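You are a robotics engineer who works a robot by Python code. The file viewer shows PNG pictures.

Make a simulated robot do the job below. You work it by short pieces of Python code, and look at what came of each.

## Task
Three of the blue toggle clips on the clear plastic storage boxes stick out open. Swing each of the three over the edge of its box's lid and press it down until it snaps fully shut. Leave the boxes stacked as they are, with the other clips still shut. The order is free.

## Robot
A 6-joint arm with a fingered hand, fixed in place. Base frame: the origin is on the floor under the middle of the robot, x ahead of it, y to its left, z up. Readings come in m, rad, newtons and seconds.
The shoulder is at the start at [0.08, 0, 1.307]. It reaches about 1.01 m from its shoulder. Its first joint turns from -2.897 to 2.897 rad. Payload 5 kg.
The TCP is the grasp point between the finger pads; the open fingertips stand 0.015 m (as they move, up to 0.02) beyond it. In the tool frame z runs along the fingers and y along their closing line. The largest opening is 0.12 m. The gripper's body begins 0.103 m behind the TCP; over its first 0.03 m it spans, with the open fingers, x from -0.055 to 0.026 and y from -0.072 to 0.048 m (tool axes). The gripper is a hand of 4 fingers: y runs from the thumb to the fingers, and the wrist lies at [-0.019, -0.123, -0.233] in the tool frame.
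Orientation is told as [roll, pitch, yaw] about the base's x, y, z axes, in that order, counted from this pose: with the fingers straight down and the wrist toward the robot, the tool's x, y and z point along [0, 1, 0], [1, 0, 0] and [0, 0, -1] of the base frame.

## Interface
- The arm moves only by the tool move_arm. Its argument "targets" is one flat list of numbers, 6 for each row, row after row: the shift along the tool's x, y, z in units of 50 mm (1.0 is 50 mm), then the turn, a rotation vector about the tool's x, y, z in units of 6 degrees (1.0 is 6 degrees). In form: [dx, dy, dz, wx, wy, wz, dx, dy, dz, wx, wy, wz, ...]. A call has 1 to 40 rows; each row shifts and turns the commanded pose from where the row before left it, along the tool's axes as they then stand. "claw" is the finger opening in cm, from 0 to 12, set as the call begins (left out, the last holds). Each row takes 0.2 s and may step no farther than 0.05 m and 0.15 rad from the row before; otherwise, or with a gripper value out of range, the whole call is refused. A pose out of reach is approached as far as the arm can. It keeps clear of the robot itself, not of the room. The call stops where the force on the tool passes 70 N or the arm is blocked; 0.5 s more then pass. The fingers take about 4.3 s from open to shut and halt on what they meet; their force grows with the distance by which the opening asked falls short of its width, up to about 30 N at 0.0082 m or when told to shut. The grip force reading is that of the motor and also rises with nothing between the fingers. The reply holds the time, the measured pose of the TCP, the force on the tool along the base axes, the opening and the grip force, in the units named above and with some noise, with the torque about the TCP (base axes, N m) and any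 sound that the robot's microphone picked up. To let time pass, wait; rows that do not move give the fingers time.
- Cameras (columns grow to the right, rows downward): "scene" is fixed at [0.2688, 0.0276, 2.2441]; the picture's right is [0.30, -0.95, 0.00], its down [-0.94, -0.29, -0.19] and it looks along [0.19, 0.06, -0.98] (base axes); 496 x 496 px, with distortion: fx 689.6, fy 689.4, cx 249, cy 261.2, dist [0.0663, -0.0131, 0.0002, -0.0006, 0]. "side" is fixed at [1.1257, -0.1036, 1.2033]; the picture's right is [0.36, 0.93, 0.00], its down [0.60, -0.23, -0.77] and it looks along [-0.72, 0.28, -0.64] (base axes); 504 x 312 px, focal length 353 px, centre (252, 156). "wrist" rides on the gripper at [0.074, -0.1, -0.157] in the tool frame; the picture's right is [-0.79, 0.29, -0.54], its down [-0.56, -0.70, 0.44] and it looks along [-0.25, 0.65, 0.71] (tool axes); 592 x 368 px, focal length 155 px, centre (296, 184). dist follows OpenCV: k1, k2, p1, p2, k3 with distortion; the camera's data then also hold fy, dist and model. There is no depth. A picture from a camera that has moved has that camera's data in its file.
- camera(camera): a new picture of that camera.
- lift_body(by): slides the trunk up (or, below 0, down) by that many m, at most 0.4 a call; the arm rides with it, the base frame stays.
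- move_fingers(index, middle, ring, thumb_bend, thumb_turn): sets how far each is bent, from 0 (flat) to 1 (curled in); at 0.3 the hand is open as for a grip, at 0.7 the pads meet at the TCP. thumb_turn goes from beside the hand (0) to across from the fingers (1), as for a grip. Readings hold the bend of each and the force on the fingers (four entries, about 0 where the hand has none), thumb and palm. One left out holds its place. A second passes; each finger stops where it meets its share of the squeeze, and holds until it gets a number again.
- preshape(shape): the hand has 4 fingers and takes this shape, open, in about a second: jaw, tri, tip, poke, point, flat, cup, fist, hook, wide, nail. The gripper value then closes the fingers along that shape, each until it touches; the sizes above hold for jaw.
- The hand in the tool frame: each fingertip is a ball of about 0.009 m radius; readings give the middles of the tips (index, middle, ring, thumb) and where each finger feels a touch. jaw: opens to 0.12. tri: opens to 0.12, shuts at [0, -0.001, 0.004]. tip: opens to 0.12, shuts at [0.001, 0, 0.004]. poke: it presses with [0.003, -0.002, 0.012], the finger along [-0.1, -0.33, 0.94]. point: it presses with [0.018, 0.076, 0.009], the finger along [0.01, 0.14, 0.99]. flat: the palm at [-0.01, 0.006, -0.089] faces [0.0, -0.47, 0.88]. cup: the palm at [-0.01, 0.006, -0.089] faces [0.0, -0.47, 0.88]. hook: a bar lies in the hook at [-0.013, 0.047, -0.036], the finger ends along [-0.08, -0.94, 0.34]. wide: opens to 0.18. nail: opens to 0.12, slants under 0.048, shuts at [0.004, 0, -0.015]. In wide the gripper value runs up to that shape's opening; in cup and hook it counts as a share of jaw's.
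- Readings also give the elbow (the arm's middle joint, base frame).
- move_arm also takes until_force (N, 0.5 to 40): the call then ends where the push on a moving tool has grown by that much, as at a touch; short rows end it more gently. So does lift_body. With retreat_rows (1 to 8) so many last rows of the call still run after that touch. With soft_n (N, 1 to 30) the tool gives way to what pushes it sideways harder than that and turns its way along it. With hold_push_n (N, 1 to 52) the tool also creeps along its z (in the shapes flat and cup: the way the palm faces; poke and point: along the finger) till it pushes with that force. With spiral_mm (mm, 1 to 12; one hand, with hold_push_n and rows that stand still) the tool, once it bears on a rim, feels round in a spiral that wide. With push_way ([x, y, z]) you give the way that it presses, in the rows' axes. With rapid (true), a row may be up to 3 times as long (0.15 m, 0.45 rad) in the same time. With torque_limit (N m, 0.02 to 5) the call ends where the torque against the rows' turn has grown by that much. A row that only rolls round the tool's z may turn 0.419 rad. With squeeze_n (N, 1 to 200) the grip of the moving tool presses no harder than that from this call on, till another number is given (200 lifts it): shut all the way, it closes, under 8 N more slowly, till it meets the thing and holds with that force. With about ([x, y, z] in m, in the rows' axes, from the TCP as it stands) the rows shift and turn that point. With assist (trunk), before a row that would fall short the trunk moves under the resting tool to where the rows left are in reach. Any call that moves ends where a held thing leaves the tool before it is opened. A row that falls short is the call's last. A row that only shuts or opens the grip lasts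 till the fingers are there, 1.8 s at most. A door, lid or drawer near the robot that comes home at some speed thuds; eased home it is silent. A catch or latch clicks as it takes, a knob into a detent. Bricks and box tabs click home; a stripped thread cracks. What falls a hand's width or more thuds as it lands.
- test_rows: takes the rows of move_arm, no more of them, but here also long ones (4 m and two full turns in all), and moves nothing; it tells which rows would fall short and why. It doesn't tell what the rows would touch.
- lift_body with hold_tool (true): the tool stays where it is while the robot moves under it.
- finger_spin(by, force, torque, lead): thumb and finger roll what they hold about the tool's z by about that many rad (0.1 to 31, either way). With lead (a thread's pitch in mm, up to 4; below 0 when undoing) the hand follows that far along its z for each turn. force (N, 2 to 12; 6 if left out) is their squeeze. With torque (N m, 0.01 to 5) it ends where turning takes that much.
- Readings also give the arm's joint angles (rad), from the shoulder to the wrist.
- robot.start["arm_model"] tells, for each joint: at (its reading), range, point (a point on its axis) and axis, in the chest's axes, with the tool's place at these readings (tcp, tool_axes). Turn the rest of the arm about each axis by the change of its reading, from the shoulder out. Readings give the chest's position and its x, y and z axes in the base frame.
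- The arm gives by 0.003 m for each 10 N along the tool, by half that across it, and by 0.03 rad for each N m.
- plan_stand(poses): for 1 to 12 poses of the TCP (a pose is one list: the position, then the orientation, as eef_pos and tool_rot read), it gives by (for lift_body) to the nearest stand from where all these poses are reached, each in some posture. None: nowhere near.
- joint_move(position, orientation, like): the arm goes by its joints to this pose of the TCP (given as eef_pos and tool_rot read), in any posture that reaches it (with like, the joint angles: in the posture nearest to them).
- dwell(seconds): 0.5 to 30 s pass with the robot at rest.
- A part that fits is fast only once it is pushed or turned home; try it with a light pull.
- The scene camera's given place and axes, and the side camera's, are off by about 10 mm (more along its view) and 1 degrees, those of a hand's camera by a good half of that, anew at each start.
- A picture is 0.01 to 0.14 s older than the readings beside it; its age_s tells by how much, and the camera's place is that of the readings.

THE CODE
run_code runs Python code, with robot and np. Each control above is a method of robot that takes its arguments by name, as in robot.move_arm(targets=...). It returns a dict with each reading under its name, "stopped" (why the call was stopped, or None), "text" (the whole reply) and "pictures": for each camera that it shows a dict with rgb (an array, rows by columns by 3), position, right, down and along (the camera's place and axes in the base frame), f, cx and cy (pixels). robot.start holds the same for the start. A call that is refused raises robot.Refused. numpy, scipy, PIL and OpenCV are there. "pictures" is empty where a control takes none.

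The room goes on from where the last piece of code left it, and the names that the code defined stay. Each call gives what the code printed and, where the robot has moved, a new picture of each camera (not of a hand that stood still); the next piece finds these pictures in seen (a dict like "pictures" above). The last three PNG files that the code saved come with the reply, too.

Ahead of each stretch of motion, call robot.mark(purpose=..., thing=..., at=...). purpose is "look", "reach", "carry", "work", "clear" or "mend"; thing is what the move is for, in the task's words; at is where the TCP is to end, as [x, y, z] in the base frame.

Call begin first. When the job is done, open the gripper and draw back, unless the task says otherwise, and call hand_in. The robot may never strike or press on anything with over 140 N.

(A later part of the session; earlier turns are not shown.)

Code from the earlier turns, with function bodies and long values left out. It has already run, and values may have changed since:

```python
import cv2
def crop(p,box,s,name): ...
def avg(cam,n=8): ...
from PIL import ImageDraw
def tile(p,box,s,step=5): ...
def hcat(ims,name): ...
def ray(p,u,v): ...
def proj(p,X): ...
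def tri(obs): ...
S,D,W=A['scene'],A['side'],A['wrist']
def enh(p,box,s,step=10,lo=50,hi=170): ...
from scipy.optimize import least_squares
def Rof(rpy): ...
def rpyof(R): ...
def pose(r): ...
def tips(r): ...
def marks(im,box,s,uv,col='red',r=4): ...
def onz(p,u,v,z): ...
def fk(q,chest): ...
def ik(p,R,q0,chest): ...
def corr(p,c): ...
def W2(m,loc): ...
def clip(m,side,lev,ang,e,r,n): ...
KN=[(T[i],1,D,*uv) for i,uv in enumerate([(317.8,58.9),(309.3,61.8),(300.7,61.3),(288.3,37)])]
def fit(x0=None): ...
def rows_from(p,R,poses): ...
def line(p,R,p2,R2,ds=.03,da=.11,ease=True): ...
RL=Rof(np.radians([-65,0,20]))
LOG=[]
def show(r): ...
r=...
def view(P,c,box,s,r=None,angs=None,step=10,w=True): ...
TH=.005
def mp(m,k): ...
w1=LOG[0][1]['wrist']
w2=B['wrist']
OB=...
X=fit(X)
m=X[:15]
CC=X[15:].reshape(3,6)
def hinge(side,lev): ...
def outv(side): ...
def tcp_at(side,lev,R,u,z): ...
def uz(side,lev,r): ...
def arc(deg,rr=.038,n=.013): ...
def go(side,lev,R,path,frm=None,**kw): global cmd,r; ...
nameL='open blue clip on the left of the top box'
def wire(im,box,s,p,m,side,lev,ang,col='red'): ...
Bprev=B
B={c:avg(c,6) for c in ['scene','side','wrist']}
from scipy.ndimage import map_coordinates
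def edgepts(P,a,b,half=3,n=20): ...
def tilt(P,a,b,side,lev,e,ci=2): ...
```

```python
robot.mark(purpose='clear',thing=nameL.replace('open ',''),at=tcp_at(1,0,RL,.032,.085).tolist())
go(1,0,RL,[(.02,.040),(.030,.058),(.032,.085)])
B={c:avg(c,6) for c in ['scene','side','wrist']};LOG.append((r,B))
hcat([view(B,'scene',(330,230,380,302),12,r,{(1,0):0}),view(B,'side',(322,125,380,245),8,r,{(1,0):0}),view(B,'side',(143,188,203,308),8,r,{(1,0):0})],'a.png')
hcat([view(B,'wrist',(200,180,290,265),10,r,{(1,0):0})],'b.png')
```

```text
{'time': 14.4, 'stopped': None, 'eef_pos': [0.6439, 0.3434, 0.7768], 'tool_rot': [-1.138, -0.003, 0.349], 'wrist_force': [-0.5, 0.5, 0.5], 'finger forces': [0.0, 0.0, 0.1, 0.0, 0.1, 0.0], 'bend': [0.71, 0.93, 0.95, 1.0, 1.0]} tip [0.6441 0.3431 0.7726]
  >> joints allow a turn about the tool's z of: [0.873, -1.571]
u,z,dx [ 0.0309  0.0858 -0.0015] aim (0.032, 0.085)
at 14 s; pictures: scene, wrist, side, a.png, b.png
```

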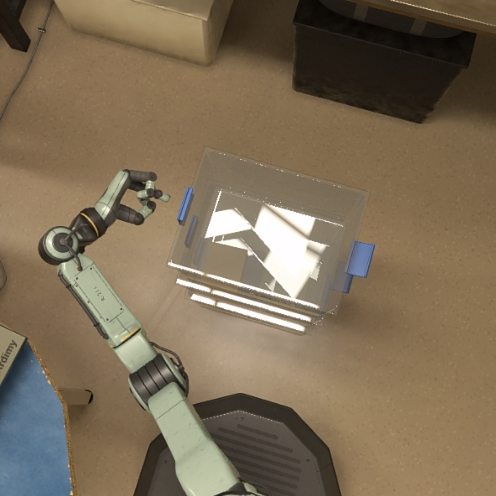

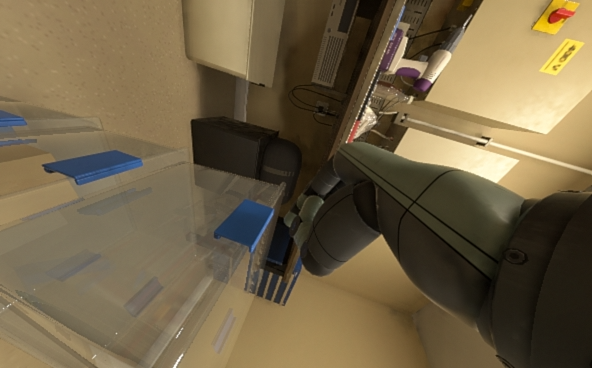

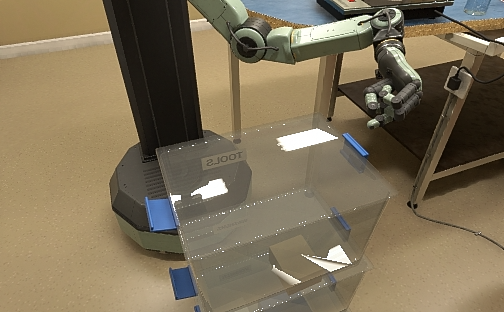

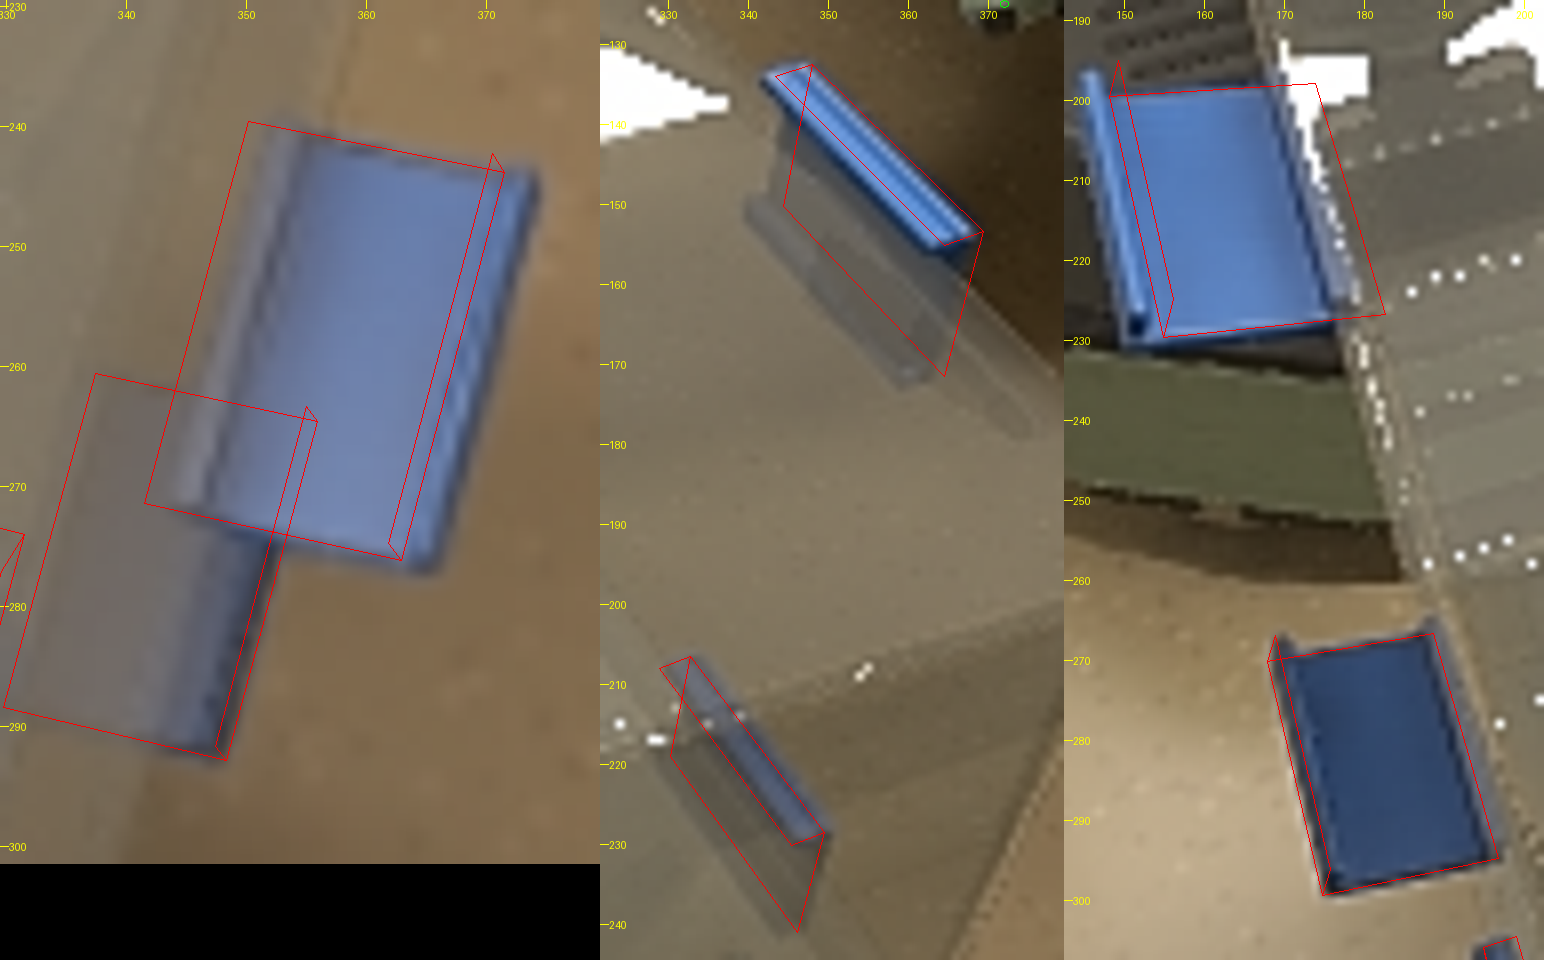

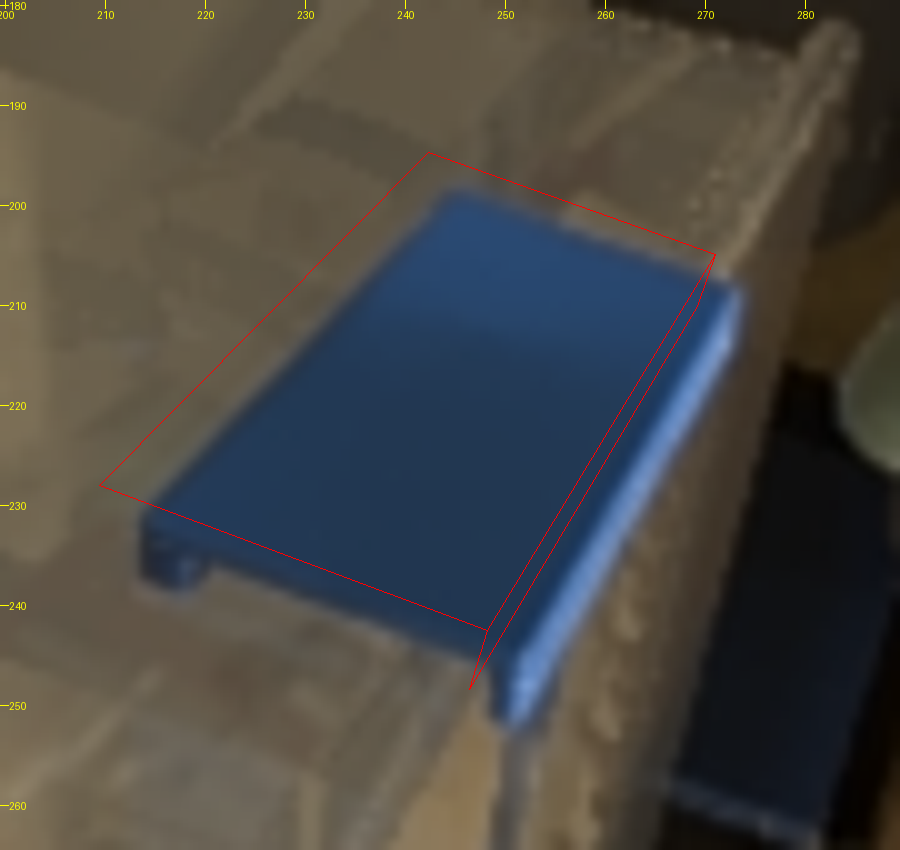

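```python
print('TL free near',tilt(B['wrist'],(223,236.7),(244,244.8),1,0,-1),'far',tilt(B['wrist'],(248,199),(269,206.6),1,0,1))
OFF={0:np.array([0,-.0072,0]),1:np.zeros(3),2:np.zeros(3)}
def hinge(side,lev): return W2(m,[0,side*m[3],m[4]-lev*m[5]])+OFF[lev]
from scipy.interpolate import CubicSpline
RR=Rof(np.radians([75,0,-15]))
p,R=pose(r)
end=tcp_at(-1,0,RR,.075,-.016)
K=np.array([p,[.642,.30,.805],[.638,.12,.825],[.645,-.06,.81],[.651,-.155,.765],[.652,-.177,.705],end])
sk=np.r_[0,np.cumsum(np.linalg.norm(np.diff(K,axis=0),axis=1))];sp=CubicSpline(sk/sk[-1],K,bc_type='natural')
n=28;t=np.arange(1,n+1)/n;t=t-.4*np.sin(2*np.pi*t)/(2*np.pi)
poses=[]
for i,s in enumerate(t):
    a=min(1,(i+1)/(n-2));a=a-.25*np.sin(2*np.pi*a)/(2*np.pi)
    poses.append((sp(s),Rof(np.radians([-65+140*a,-18*np.sin(np.pi*a),20-35*a]))))
rows=rows_from(p,R,poses);a=np.array(rows).reshape(-1,6)
print(np.linalg.norm(a[:,:3],axis=1).max()*.05,np.linalg.norm(a[:,3:],axis=1).max()*.1047)
q=np.array(r['joint angles']);ch=np.array(r['chest position'])
for pp,RQ in poses[::2]+poses[-1:]:
    q,e=ik(pp,RQ,q,ch);_,_,J=fk(q,ch);print(pp,q.round(2),round(e,3),'el',J[3].round(2),'wr',J[5].round(2),'cam',(pp+RQ@[.074,-.1,-.157]).round(2))
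print(robot.test_rows(targets=rows)['text'])
```

```text
TL free near (np.float64(0.65), array([-0.0014,  0.0295]), array([0.0158, 0.0433])) far (np.float64(0.8), array([-0.0003,  0.0267]), array([0.0082, 0.0452]))
0.030884147606562024 0.1118058499151443
[0.6434 0.3324 0.7847] [-0.89  0.66  0.    1.3  -1.16 -1.57 -0.07] 0.0 el [0.25 0.22 0.82] wr [0.46 0.47 0.91] cam [0.49 0.46 0.79]
[0.6424 0.3085 0.8004] [-0.85  0.61  0.    1.49 -1.07 -1.61 -0.07] 0.0 el [0.25 0.2  0.81] wr [0.46 0.43 0.95] cam [0.49 0.44 0.83]
[0.6411 0.2787 0.814 ] [-0.79  0.56 -0.    1.68 -0.96 -1.63 -0.07] 0.0 el [0.26 0.18 0.8 ] wr [0.46 0.38 0.98] cam [0.5  0.41 0.86]
[0.6398 0.2398 0.8233] [-0.69  0.5   0.    1.88 -0.81 -1.65 -0.05] 0.0 el [0.26 0.15 0.78] wr [0.46 0.31 1.  ] cam [0.5  0.36 0.89]
[0.6385 0.1908 0.8269] [-0.55  0.42  0.    2.07 -0.6  -1.65 -0.01] 0.0 el [0.25 0.11 0.76] wr [0.45 0.23 1.01] cam [0.49 0.29 0.92]
[0.638  0.1335 0.8256] [-0.33  0.35  0.    2.22 -0.3  -1.64  0.03] 0.0 el [0.24 0.06 0.75] wr [0.45 0.13 1.01] cam [0.49 0.21 0.93]
[0.6388 0.0724 0.8232] [-0.06  0.3   0.    2.27  0.05 -1.6   0.07] 0.0 el [0.23 0.01 0.74] wr [0.45 0.02 1.  ] cam [0.49 0.13 0.95]
[0.6411 0.0109 0.8196] [ 0.21  0.29  0.    2.21  0.41 -1.57  0.08] 0.0 el [ 0.23 -0.03  0.74] wr [ 0.46 -0.08  0.99] cam [0.49 0.03 0.95]
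[ 0.6443 -0.0489  0.8121] [ 0.42  0.31  0.    2.07  0.71 -1.54  0.07] 0.0 el [ 0.23 -0.07  0.74] wr [ 0.47 -0.17  0.96] cam [ 0.5  -0.06  0.95]
[ 0.6477 -0.1039  0.7983] [ 0.58  0.36  0.    1.87  0.93 -1.53  0.05] 0.0 el [ 0.23 -0.1   0.75] wr [ 0.48 -0.26  0.93] cam [ 0.51 -0.14  0.94]
[ 0.6504 -0.146   0.7741] [ 0.67  0.39  0.    1.65  1.09 -1.5   0.01] 0.0 el [ 0.23 -0.12  0.76] wr [ 0.48 -0.32  0.88] cam [ 0.52 -0.21  0.91]
[ 0.652  -0.1708  0.7404] [ 0.73  0.41  0.    1.44  1.2  -1.47 -0.04] 0.0 el [ 0.23 -0.13  0.76] wr [ 0.48 -0.35  0.82] cam [ 0.52 -0.25  0.87]
[ 0.6521 -0.1772  0.7074] [ 0.75  0.41  0.    1.27  1.3  -1.43 -0.07] 0.0 el [ 0.23 -0.13  0.76] wr [ 0.48 -0.37  0.76] cam [ 0.52 -0.27  0.83]
[ 0.6508 -0.1691  0.6804] [ 0.74  0.4   0.    1.18  1.36 -1.39 -0.12] 0.0 el [ 0.22 -0.13  0.76] wr [ 0.47 -0.36  0.72] cam [ 0.52 -0.27  0.79]
[ 0.65   -0.1629  0.6682] [ 0.73  0.39  0.    1.16  1.36 -1.38 -0.14] 0.0 el [ 0.22 -0.13  0.76] wr [ 0.47 -0.35  0.71] cam [ 0.52 -0.26  0.78]
every row is in reach
fingertips at the last pose, as now bent (base frame): [[0.648, -0.158, 0.672], [0.628, -0.215, 0.671], [0.62, -0.228, 0.654], [0.632, -0.205, 0.689]]
at 14 s; pictures: scene, wrist, side
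```

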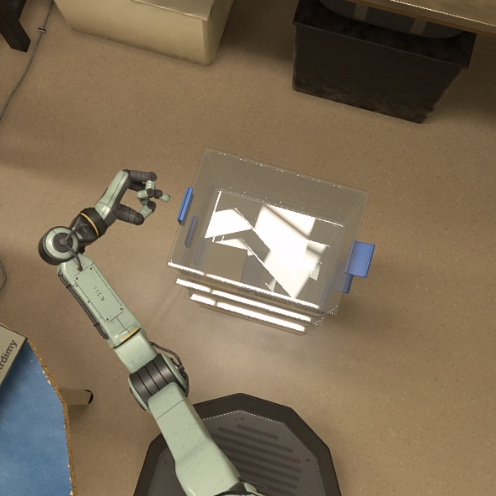

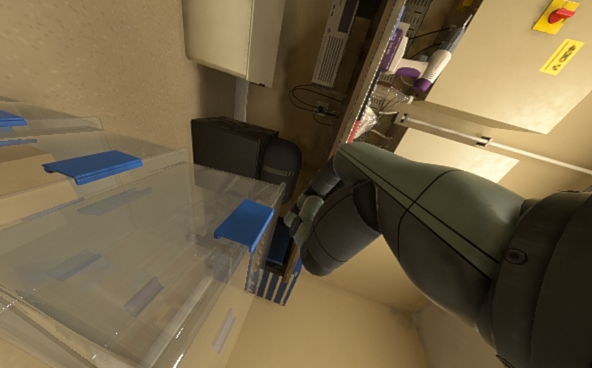

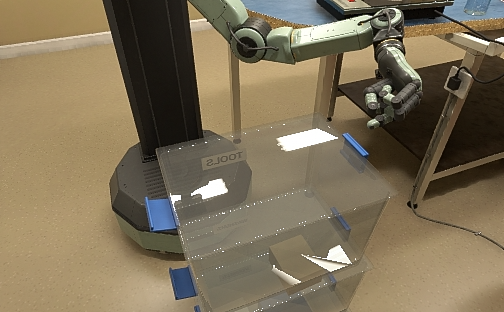

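```python
nameR='open blue clip on the right of the top box'
robot.mark(purpose='reach',thing=nameR,at=end.tolist())
r=robot.move_arm(targets=rows);show(r);cmd=poses[-1];print(uz(-1,0,r),r['fingertips'])
B={c:avg(c,6) for c in ['scene','side','wrist']};LOG.append((r,B))
_clip=clip
def clip(m,side,lev,ang,e,r,n): return _clip(m,side,lev,ang,e,r,n)+OFF[lev]
hcat([view(B,'scene',(335,230,425,320),8,r,{(1,0):0}),view(B,'side',(85,175,205,305),6,r,{(1,0):0})],'a.png')
hcat([view(B,'wrist',(200,150,500,368),4,r,{(1,0):0})],'b.png')
```

```text
{'time': 20.5, 'stopped': None, 'eef_pos': [0.6485, -0.1627, 0.6674], 'tool_rot': [1.311, 0.001, -0.264], 'wrist_force': [0.9, 0.1, -0.2], 'finger forces': [0.0, 0.0, 0.1, 0.0, 0.0, 0.1], 'bend': [0.71, 0.93, 0.95, 1.0, 1.0]} tip [ 0.6494 -0.1599  0.6704]
  >> joints allow a turn about the tool's z of: [1.571, -0.698]
[ 0.0771 -0.0164 -0.0017] [[0.0037, 0.0001, 0.0021], [-0.012, -0.005, -0.0552], [-0.0324, -0.0096, -0.0647], [0.0081, -0.0038, -0.0487]]
at 20 s; pictures: scene, wrist, side, a.png, b.png
```

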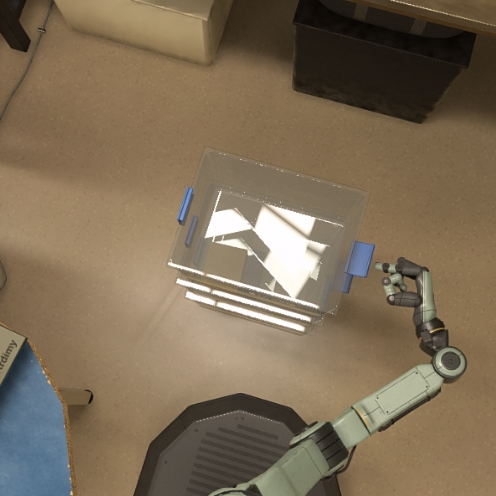

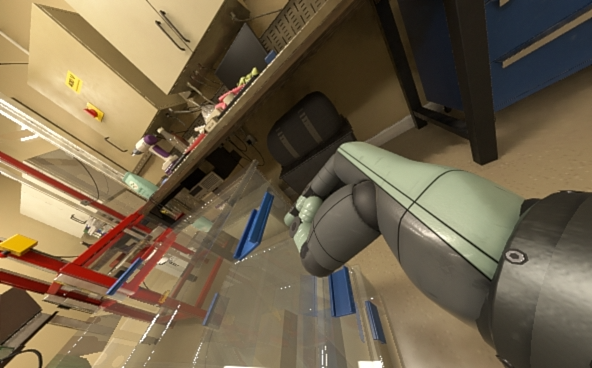

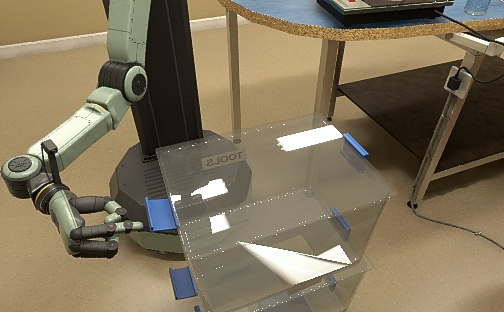

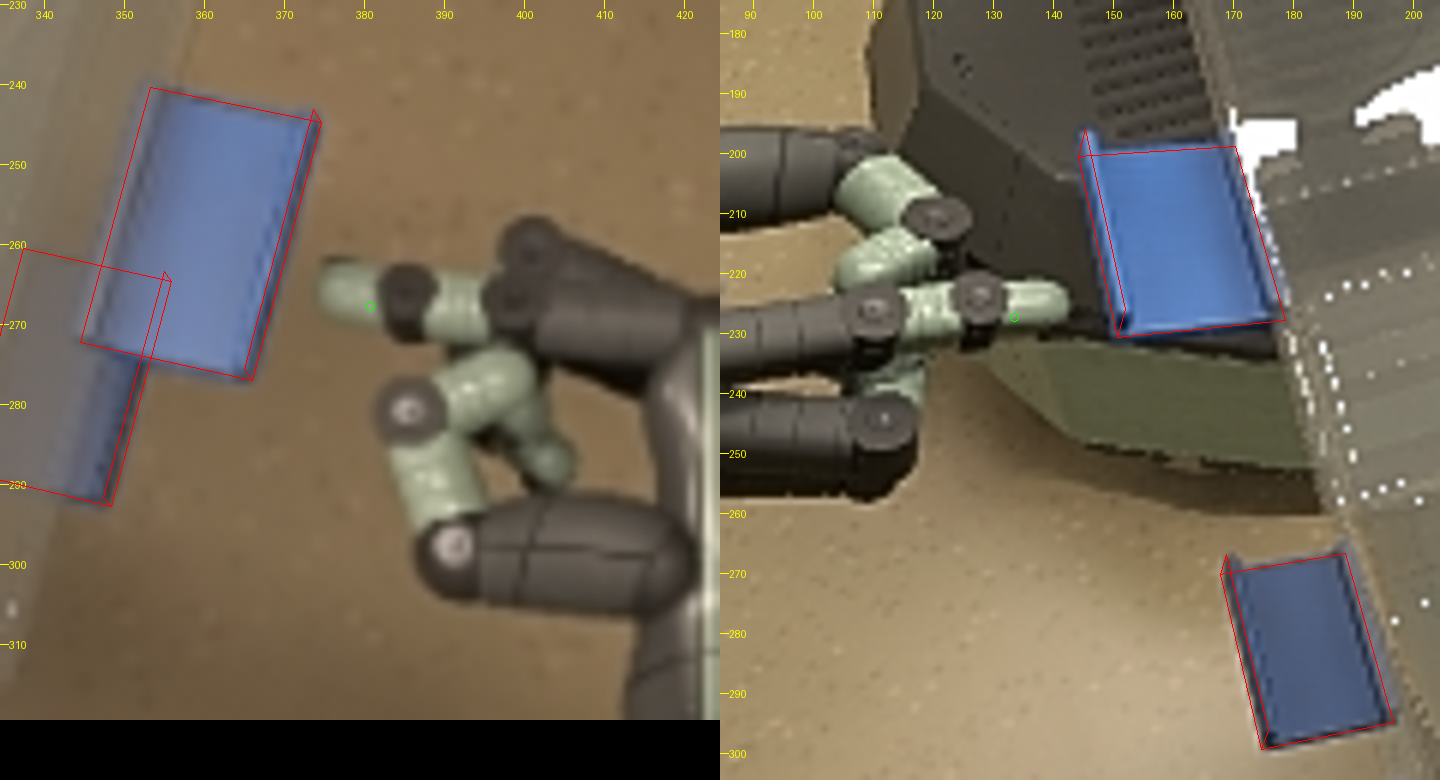

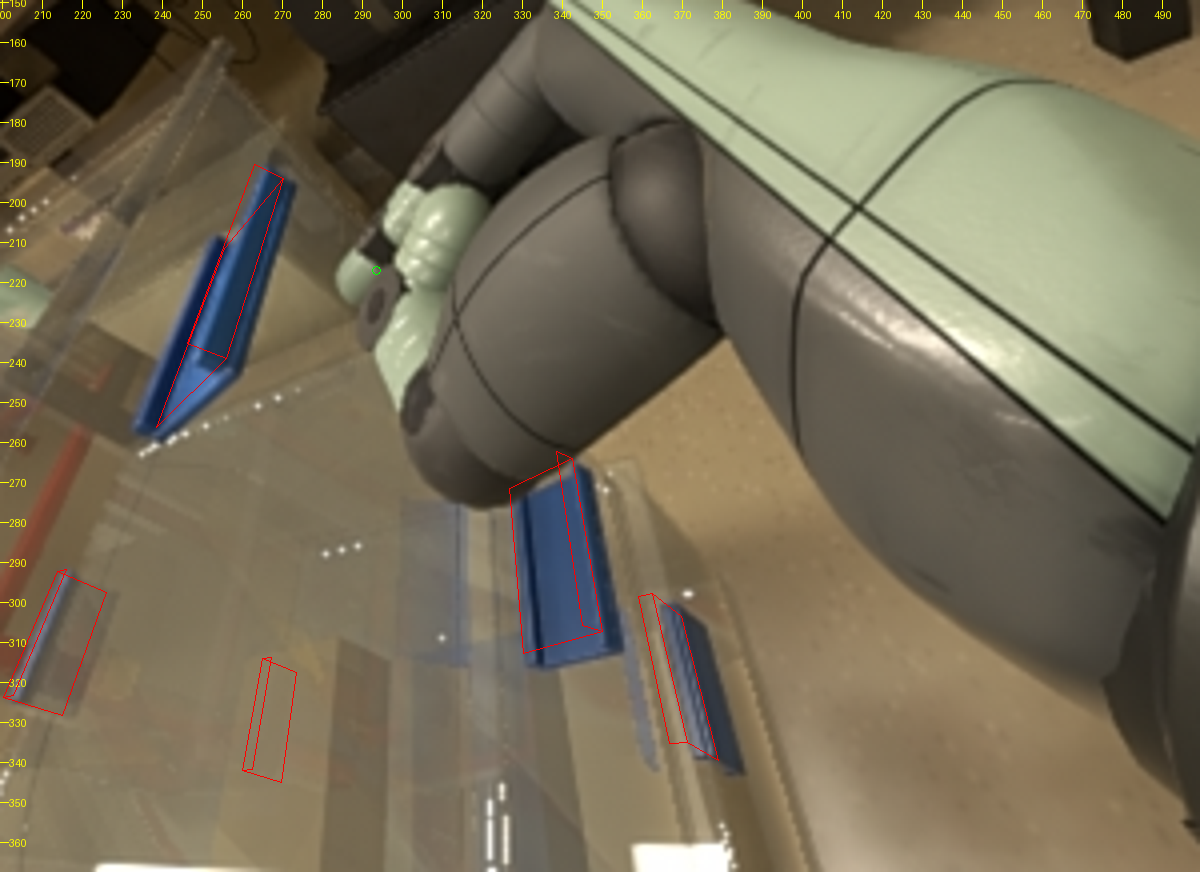

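```python
w3=B['wrist'];rB=r
OB2=[(k,2,w3,u,v) for k,u,v in [('TR edge near',259.5,242.8),('TR edge far',273.7,195.3),('TR end far',266.5,191),('TR end near',249.5,238.5),('TR hinge near',236.5,256),('TR hinge far',254,210),('MR edge near',355,312),('MR edge far',347,267),('MR hinge near',333,315),('BR ob near',385.5,343),('BR edge far',368.5,300.5),('BR end near',373.3,339)]]
OB2+=[('TR lip far',0,B['scene'],373.2,243.6),('TR lip near',0,B['scene'],364.9,276),('TR hinge far',0,B['scene'],353.2,240),('TR hinge near',0,B['scene'],345.2,272),('TR lip far',1,B['side'],152,226.7),('TR lip near',1,B['side'],145.8,196.3),('TR edge far',1,B['side'],150.3,231.3),('TR hinge far',1,B['side'],177.3,226.7),('TR hinge near',1,B['side'],169.3,196.8)]
FT=[(rB,0,B['scene'],377.8,265.3),(rB,1,B['side'],139,224.7),(rB,2,w3,289,219.5),(LOG[1][0],0,S,150.3,202.7),(LOG[2][0],0,S,173.3,204.7),(LOG[1][0],1,D,381.5,158)]
def fit2(x0):
    sg=np.r_[[.007,.007,.014],[.012]*3,[.007,.007,.014],[.012]*3,[.004,.004,.006],[.008]*3]
    def f(x):
        m=x[:15];c=x[15:33].reshape(3,6);r=[]
        OFF[0]=np.zeros(3)
        for k,i,p,u,v in OB: r+=list((proj(corr(p,c[i]),mp(m,k))[0]-[u,v])/.8)
        OFF[0]=x[33:36].copy()
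        for k,i,p,u,v in OB2: r+=list((proj(corr(p,c[i]),mp(m,k))[0]-[u,v])/.6)
        for X,i,p,u,v in KN: r+=list((proj(corr(p,c[i]),X)[0]-[u,v])/2.)
        for rr,i,p,u,v in FT:
            pp,Q=pose(rr);r+=list((proj(corr(p,c[i]),pp+Q@x[36:39])[0]-[u,v])/.6)
        return np.r_[r,x[15:33]/sg,(x[33:36]-[0,-.007,0])/.003,(x[36:39]-[.003,-.001,.004])/.003]
    s=least_squares(f,x0,x_scale=.01);f(s.x)
    print('m',s.x[:15]);print(s.x[15:33].reshape(3,6),s.x[33:]);print('rms',np.sqrt(np.mean(s.fun**2)))
    for j,o in enumerate(OB+OB2):
        if np.abs(s.fun[2*j:2*j+2]).max()>2.2: print(o[0],o[1],s.fun[2*j:2*j+2]*.7)
    print(s.fun[-36:-24]*.6)
    return s.x
X2=fit2(np.r_[X,0,-.007,0,.003,-.001,.004]);m=X2[:15];CC=X2[15:33].reshape(3,6)
print(hinge(1,0),hinge(-1,0),hinge(-1,1))
TIP=X2[36:39]
def uz(side,lev,r):
    p,Q=pose(r);d=p+Q@TIP-hinge(side,lev);return np.array([d@outv(side),d[2],d[0]])
print('now',uz(-1,0,r),'left at press',uz(1,0,LOG[3][0]),'left at click',uz(1,0,LOG[2][0])+[OFF[0][1],0,0])
hcat([view(B,'wrist',(200,150,420,368),5,r,{(1,0):0})],'b.png')
```

```text
m [0.6482 0.1151 0.0015 0.1964 0.6863 0.2411 0.0389 0.0457 0.0065 1.3056 1.3311 1.3179 0.1467 0.196  0.0418]
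[[-0.0029  0.0015  0.0041  0.0083 -0.0033  0.0161]
 [-0.0051  0.0067  0.0047  0.0052 -0.0044  0.0076]
 [ 0.0008 -0.0018  0.0005  0.0055  0.0051  0.0001]] [ 0.0001 -0.0073  0.0008  0.0074 -0.003   0.0038]
rms 0.8591744485483678
ML edge near 2 [-1.6157  0.9287]
ML end near 2 [-1.6106  0.3348]
BL edge near 2 [-1.9704  0.541 ]
TL edge near 2 [ 1.6892 -1.1443]
[-0.5523  0.5002 -0.6849  0.1722  0.6935 -0.5542  0.2609  0.3402  0.3457  0.287  -0.5322  0.8667]
[0.648  0.3042 0.6871] [ 0.6486 -0.0886  0.6871] [ 0.6485 -0.0813  0.4452]
now [ 0.0679 -0.0135 -0.0016] left at press [ 0.0182  0.0343 -0.0065] left at click [ 0.0183  0.0345 -0.0069]
at 20 s; pictures: b.png
```

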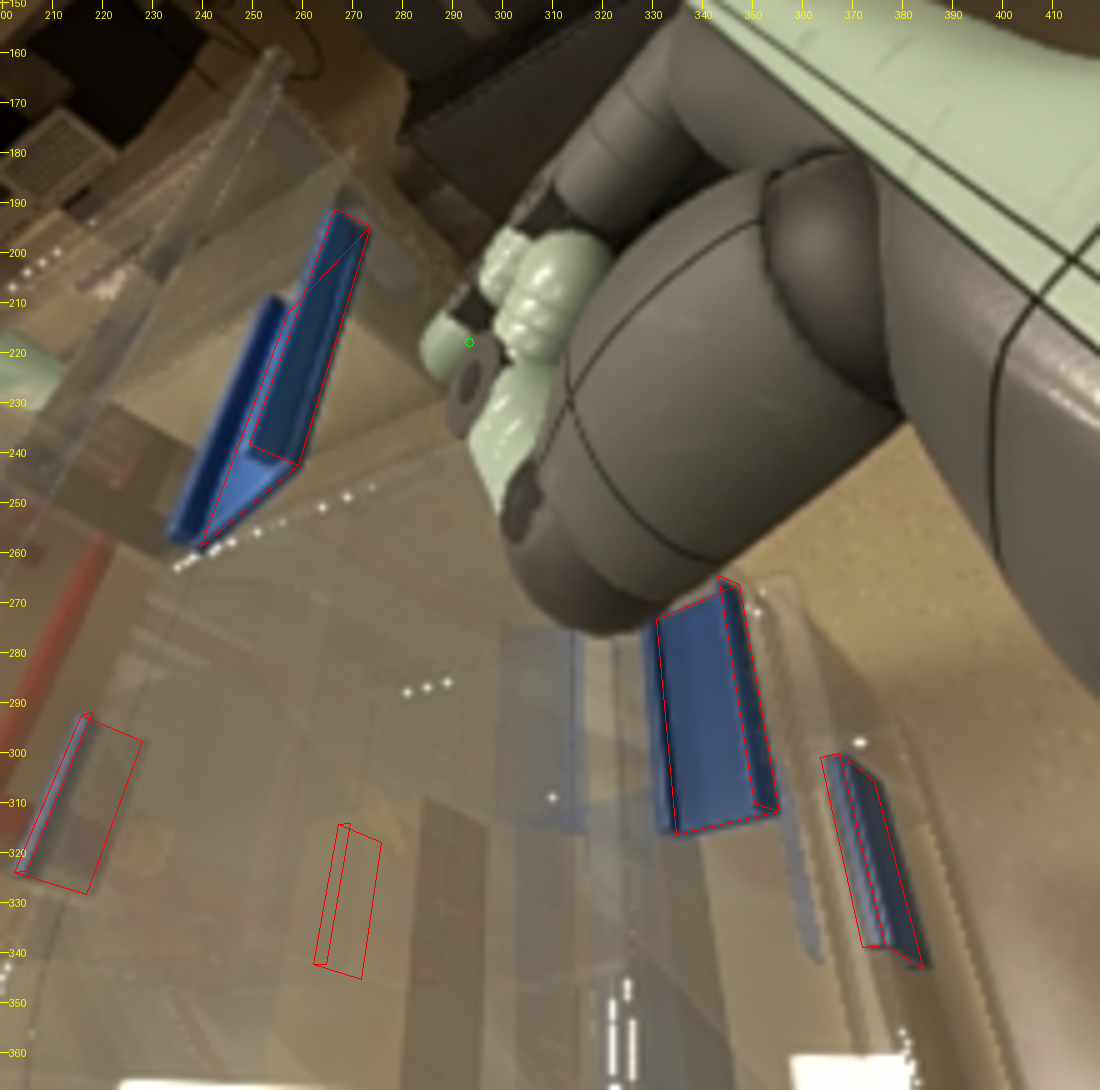

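```python
robot.mark(purpose='reach',thing=nameR,at=tcp_at(-1,0,RR,.043,-.012).tolist())
go(-1,0,RR,[(.055,-.014),(.043,-.012)])
if not r['stopped']:
    robot.mark(purpose='work',thing=nameR,at=tcp_at(-1,0,RR,.0115,.037).tolist())
    go(-1,0,RR,[(.041,-.008)]+[arc(a,.038,.014) for a in np.linspace(75,5,11)]+[(.0142,.037),(.0115,.037)],frm=cmd,until_force=6)
B={c:avg(c,6) for c in ['scene','side','wrist']};LOG.append((r,B))
sh={(1,0):0,(-1,0):0}
hcat([view(B,'scene',(325,225,385,300),9,r,sh),view(B,'side',(145,170,205,245),9,r,sh),view(B,'side',(335,120,380,195),9,r,sh)],'a.png')
hcat([view(B,'wrist',(250,180,330,270),9,r,sh),enh(B['wrist'],(250,180,330,270),9,lo=0,hi=160)],'b.png')
```

```text
{'time': 21.3, 'stopped': None, 'eef_pos': [0.6481, -0.1365, 0.6696], 'tool_rot': [1.306, 0.003, -0.265], 'wrist_force': [-0.6, -0.3, 0.2], 'finger forces': [0.0, 0.0, 0.0, 0.1, 0.1, 0.1], 'bend': [0.71, 0.93, 0.95, 1.0, 1.0]} tip [ 0.649  -0.1336  0.6726]
  >> joints allow a turn about the tool's z of: [1.571, -0.698]
u,z,dx [ 0.0417 -0.0113 -0.0019] aim (0.043, -0.012)
{'time': 24.6, 'stopped': None, 'eef_pos': [0.6498, -0.1061, 0.7185], 'tool_rot': [1.309, 0.0, -0.265], 'wrist_force': [0.1, -2.9, -1.0], 'finger forces': [3.0, 0.0, 0.0, 0.0, 0.0, 0.0], 'bend': [0.71, 0.93, 0.95, 1.0, 1.0]} tip [ 0.6519 -0.1017  0.7207]
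  >> touch: [[0.0068, 0.0052, 0.0143], -, -, -]
  >> joints allow a turn about the tool's z of: [1.396, -1.222]
u,z,dx [ 0.0113  0.0376 -0.0003] aim (0.0115, 0.037)
at 25 s; pictures: scene, wrist, side, a.png, b.png
```

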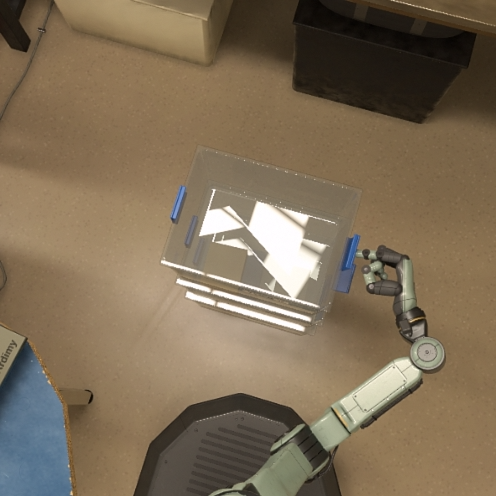

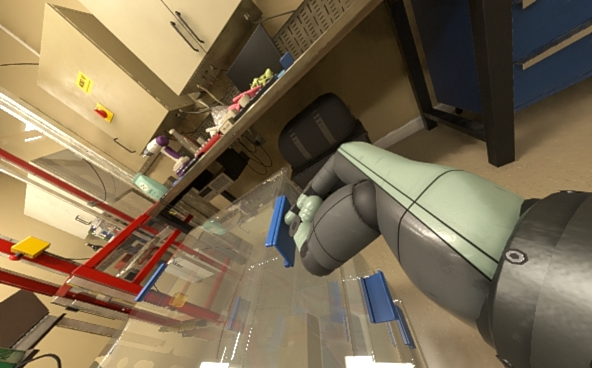

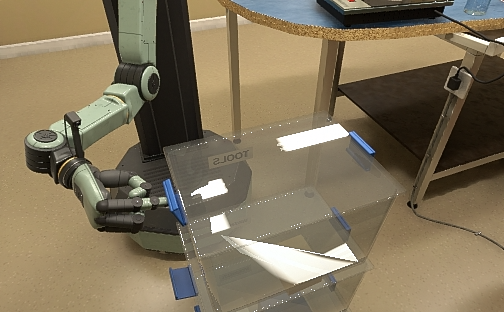

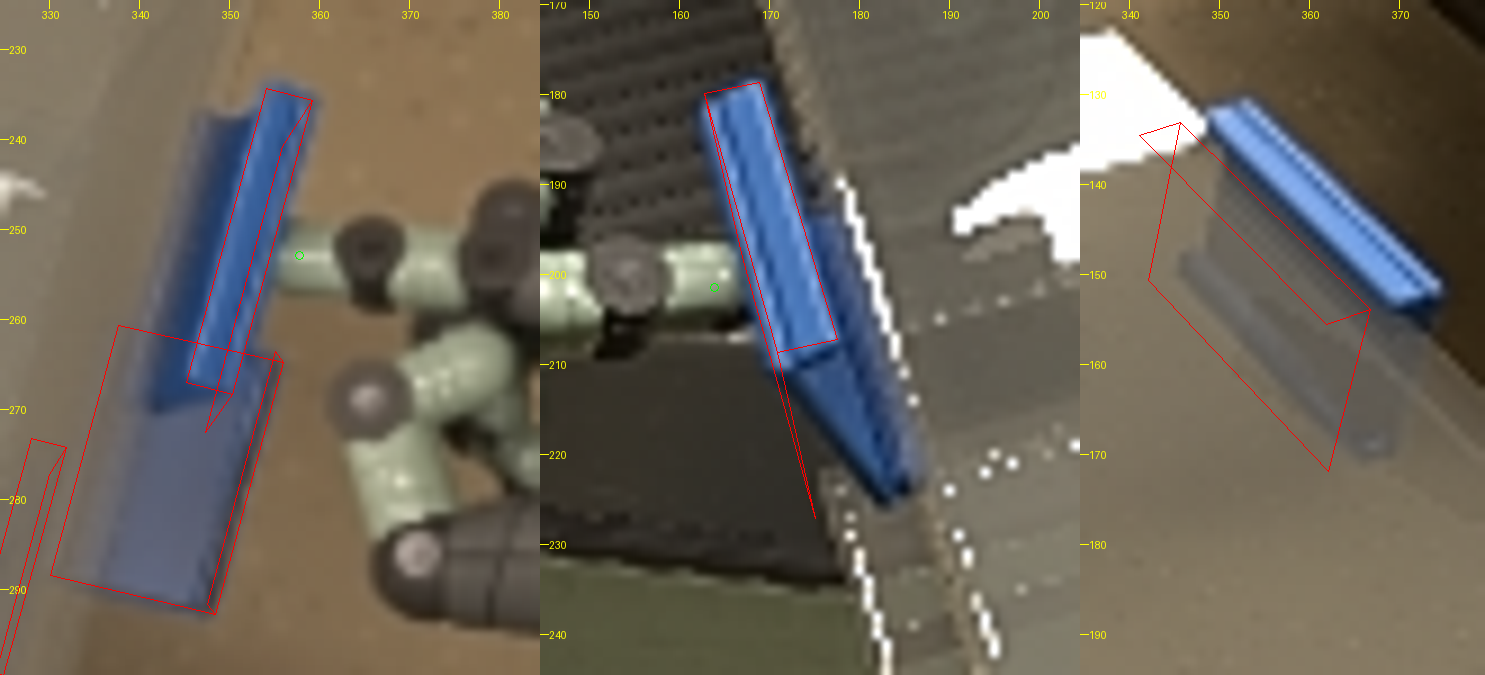

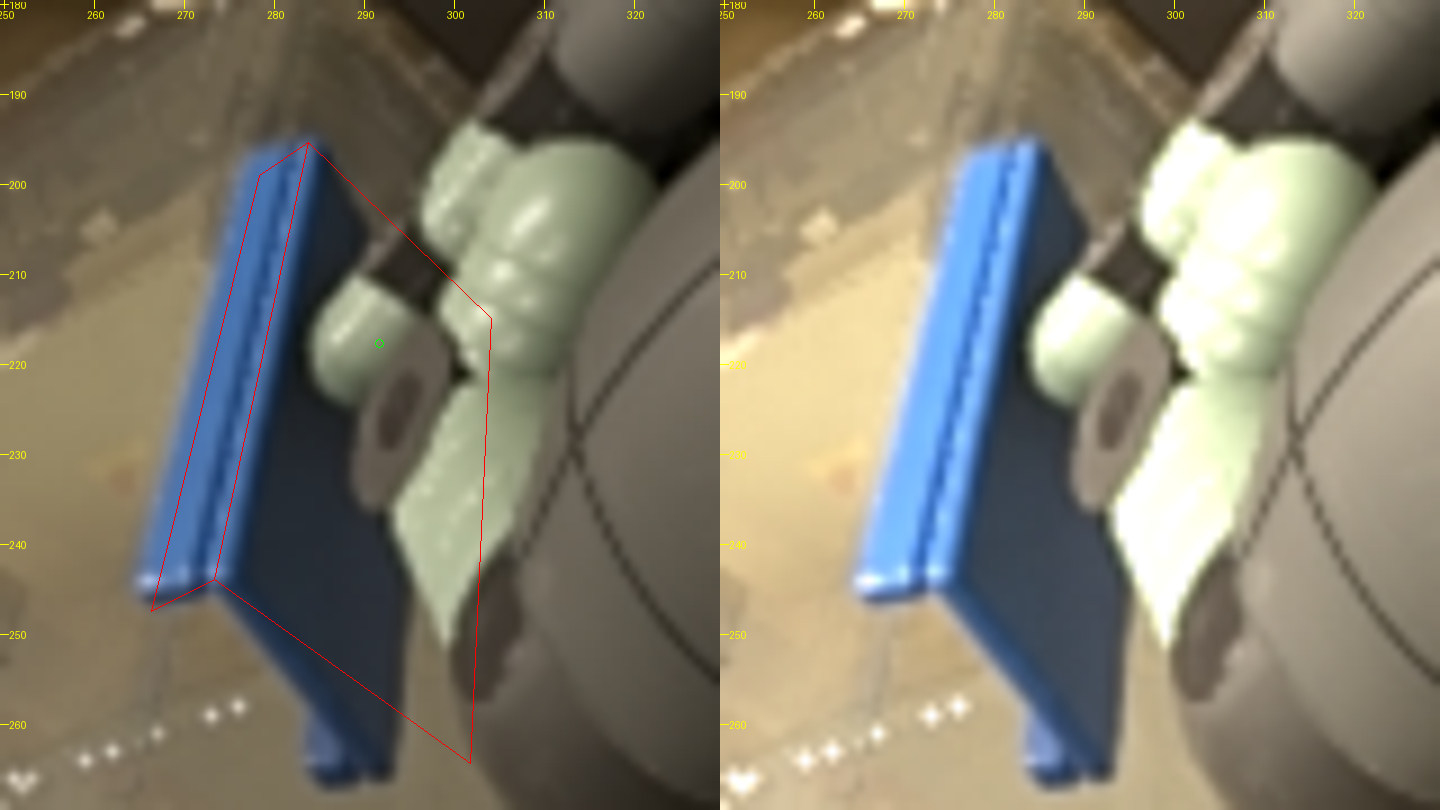

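```python
def shift(P,Q,box):
    f=lambda p:np.float32((np.asarray(p['rgb'])[...,2]-np.asarray(p['rgb'])[...,0])[box[1]:box[3],box[0]:box[2]])
    w=np.eye(2,3,dtype=np.float32)
    _,w=cv2.findTransformECC(f(P),f(Q),w,cv2.MOTION_TRANSLATION,(3,200,1e-6),None,5);return w[:,2]
print('TR shift during the left snap',shift(LOG[1][1]['side'],LOG[2][1]['side'],(140,188,172,236)))
print('TL shift since the left snap',shift(LOG[2][1]['side'],B['side'],(335,125,380,175)))
print('ML',shift(D,B['side'],(325,200,355,245)),'MR',shift(D,B['side'],(162,260,188,303)))
w4=B['wrist']
ob=[('TR edge near',2,w4,274.3,244.5),('TR edge far',2,w4,284.8,195.3),('TR end near',2,w4,265,245),('TR end far',2,w4,276.8,197),('TR ob near',2,w4,292.5,266),('TR hinge near',2,w4,286.8,264.8),('TR hinge far',1,B['side'],185.3,224),('TR hinge far',0,B['scene'],346.3,237.8)]
def fitclip(ob,lev,x0):
    def f(x):
        mm=m.copy();mm[10+lev]=x[3];OFF[lev]=x[:3].copy();return np.concatenate([proj(corr(p,CC[i]),mp(mm,k))[0]-[u,v] for k,i,p,u,v in ob]+[[x[2]*500]])
    s=least_squares(f,x0,x_scale=.01);f(s.x);print('offset',s.x[:3],'angle',np.degrees(s.x[3]),s.fun);return s.x
xx=fitclip(ob,0,[0,.008,0,.3])
print(uz(-1,0,r),r['fingertips'],r['joint angles'])
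enh(B['wrist'],(200,150,440,368),5,lo=50,hi=170).save('a.png')
enh(LOG[1][1]['wrist'],(40,140,320,368),5,lo=50,hi=170).save('b.png')
enh(LOG[4][1]['wrist'],(170,130,320,368),5,lo=30,hi=150).save('c.png')
```

```text
TR shift during the left snap [-1.0241  0.2391]
TL shift since the left snap [ 3.9024 -0.9858]
ML [ 0.0769 -0.1193] MR [-0.0928  0.0052]
offset [0.0023 0.0079 0.0019] angle 16.97643455070994 [-0.0358 -1.003  -0.5288  0.4749  0.3319  0.4809  0.7654  0.9969 -0.7739 -0.2511  0.6315  0.5813  0.749  -0.3659  1.592  -0.6298  0.9514]
[ 0.0265  0.0365 -0.0024] [[0.0034, 0.0009, 0.0041], [-0.012, -0.005, -0.0552], [-0.0324, -0.0096, -0.0647], [0.0081, -0.0038, -0.0487]] [0.648, 0.276, 0.0, 1.47, 1.311, -1.337, 0.075]
at 25 s; pictures: a.png, b.png, c.png
```

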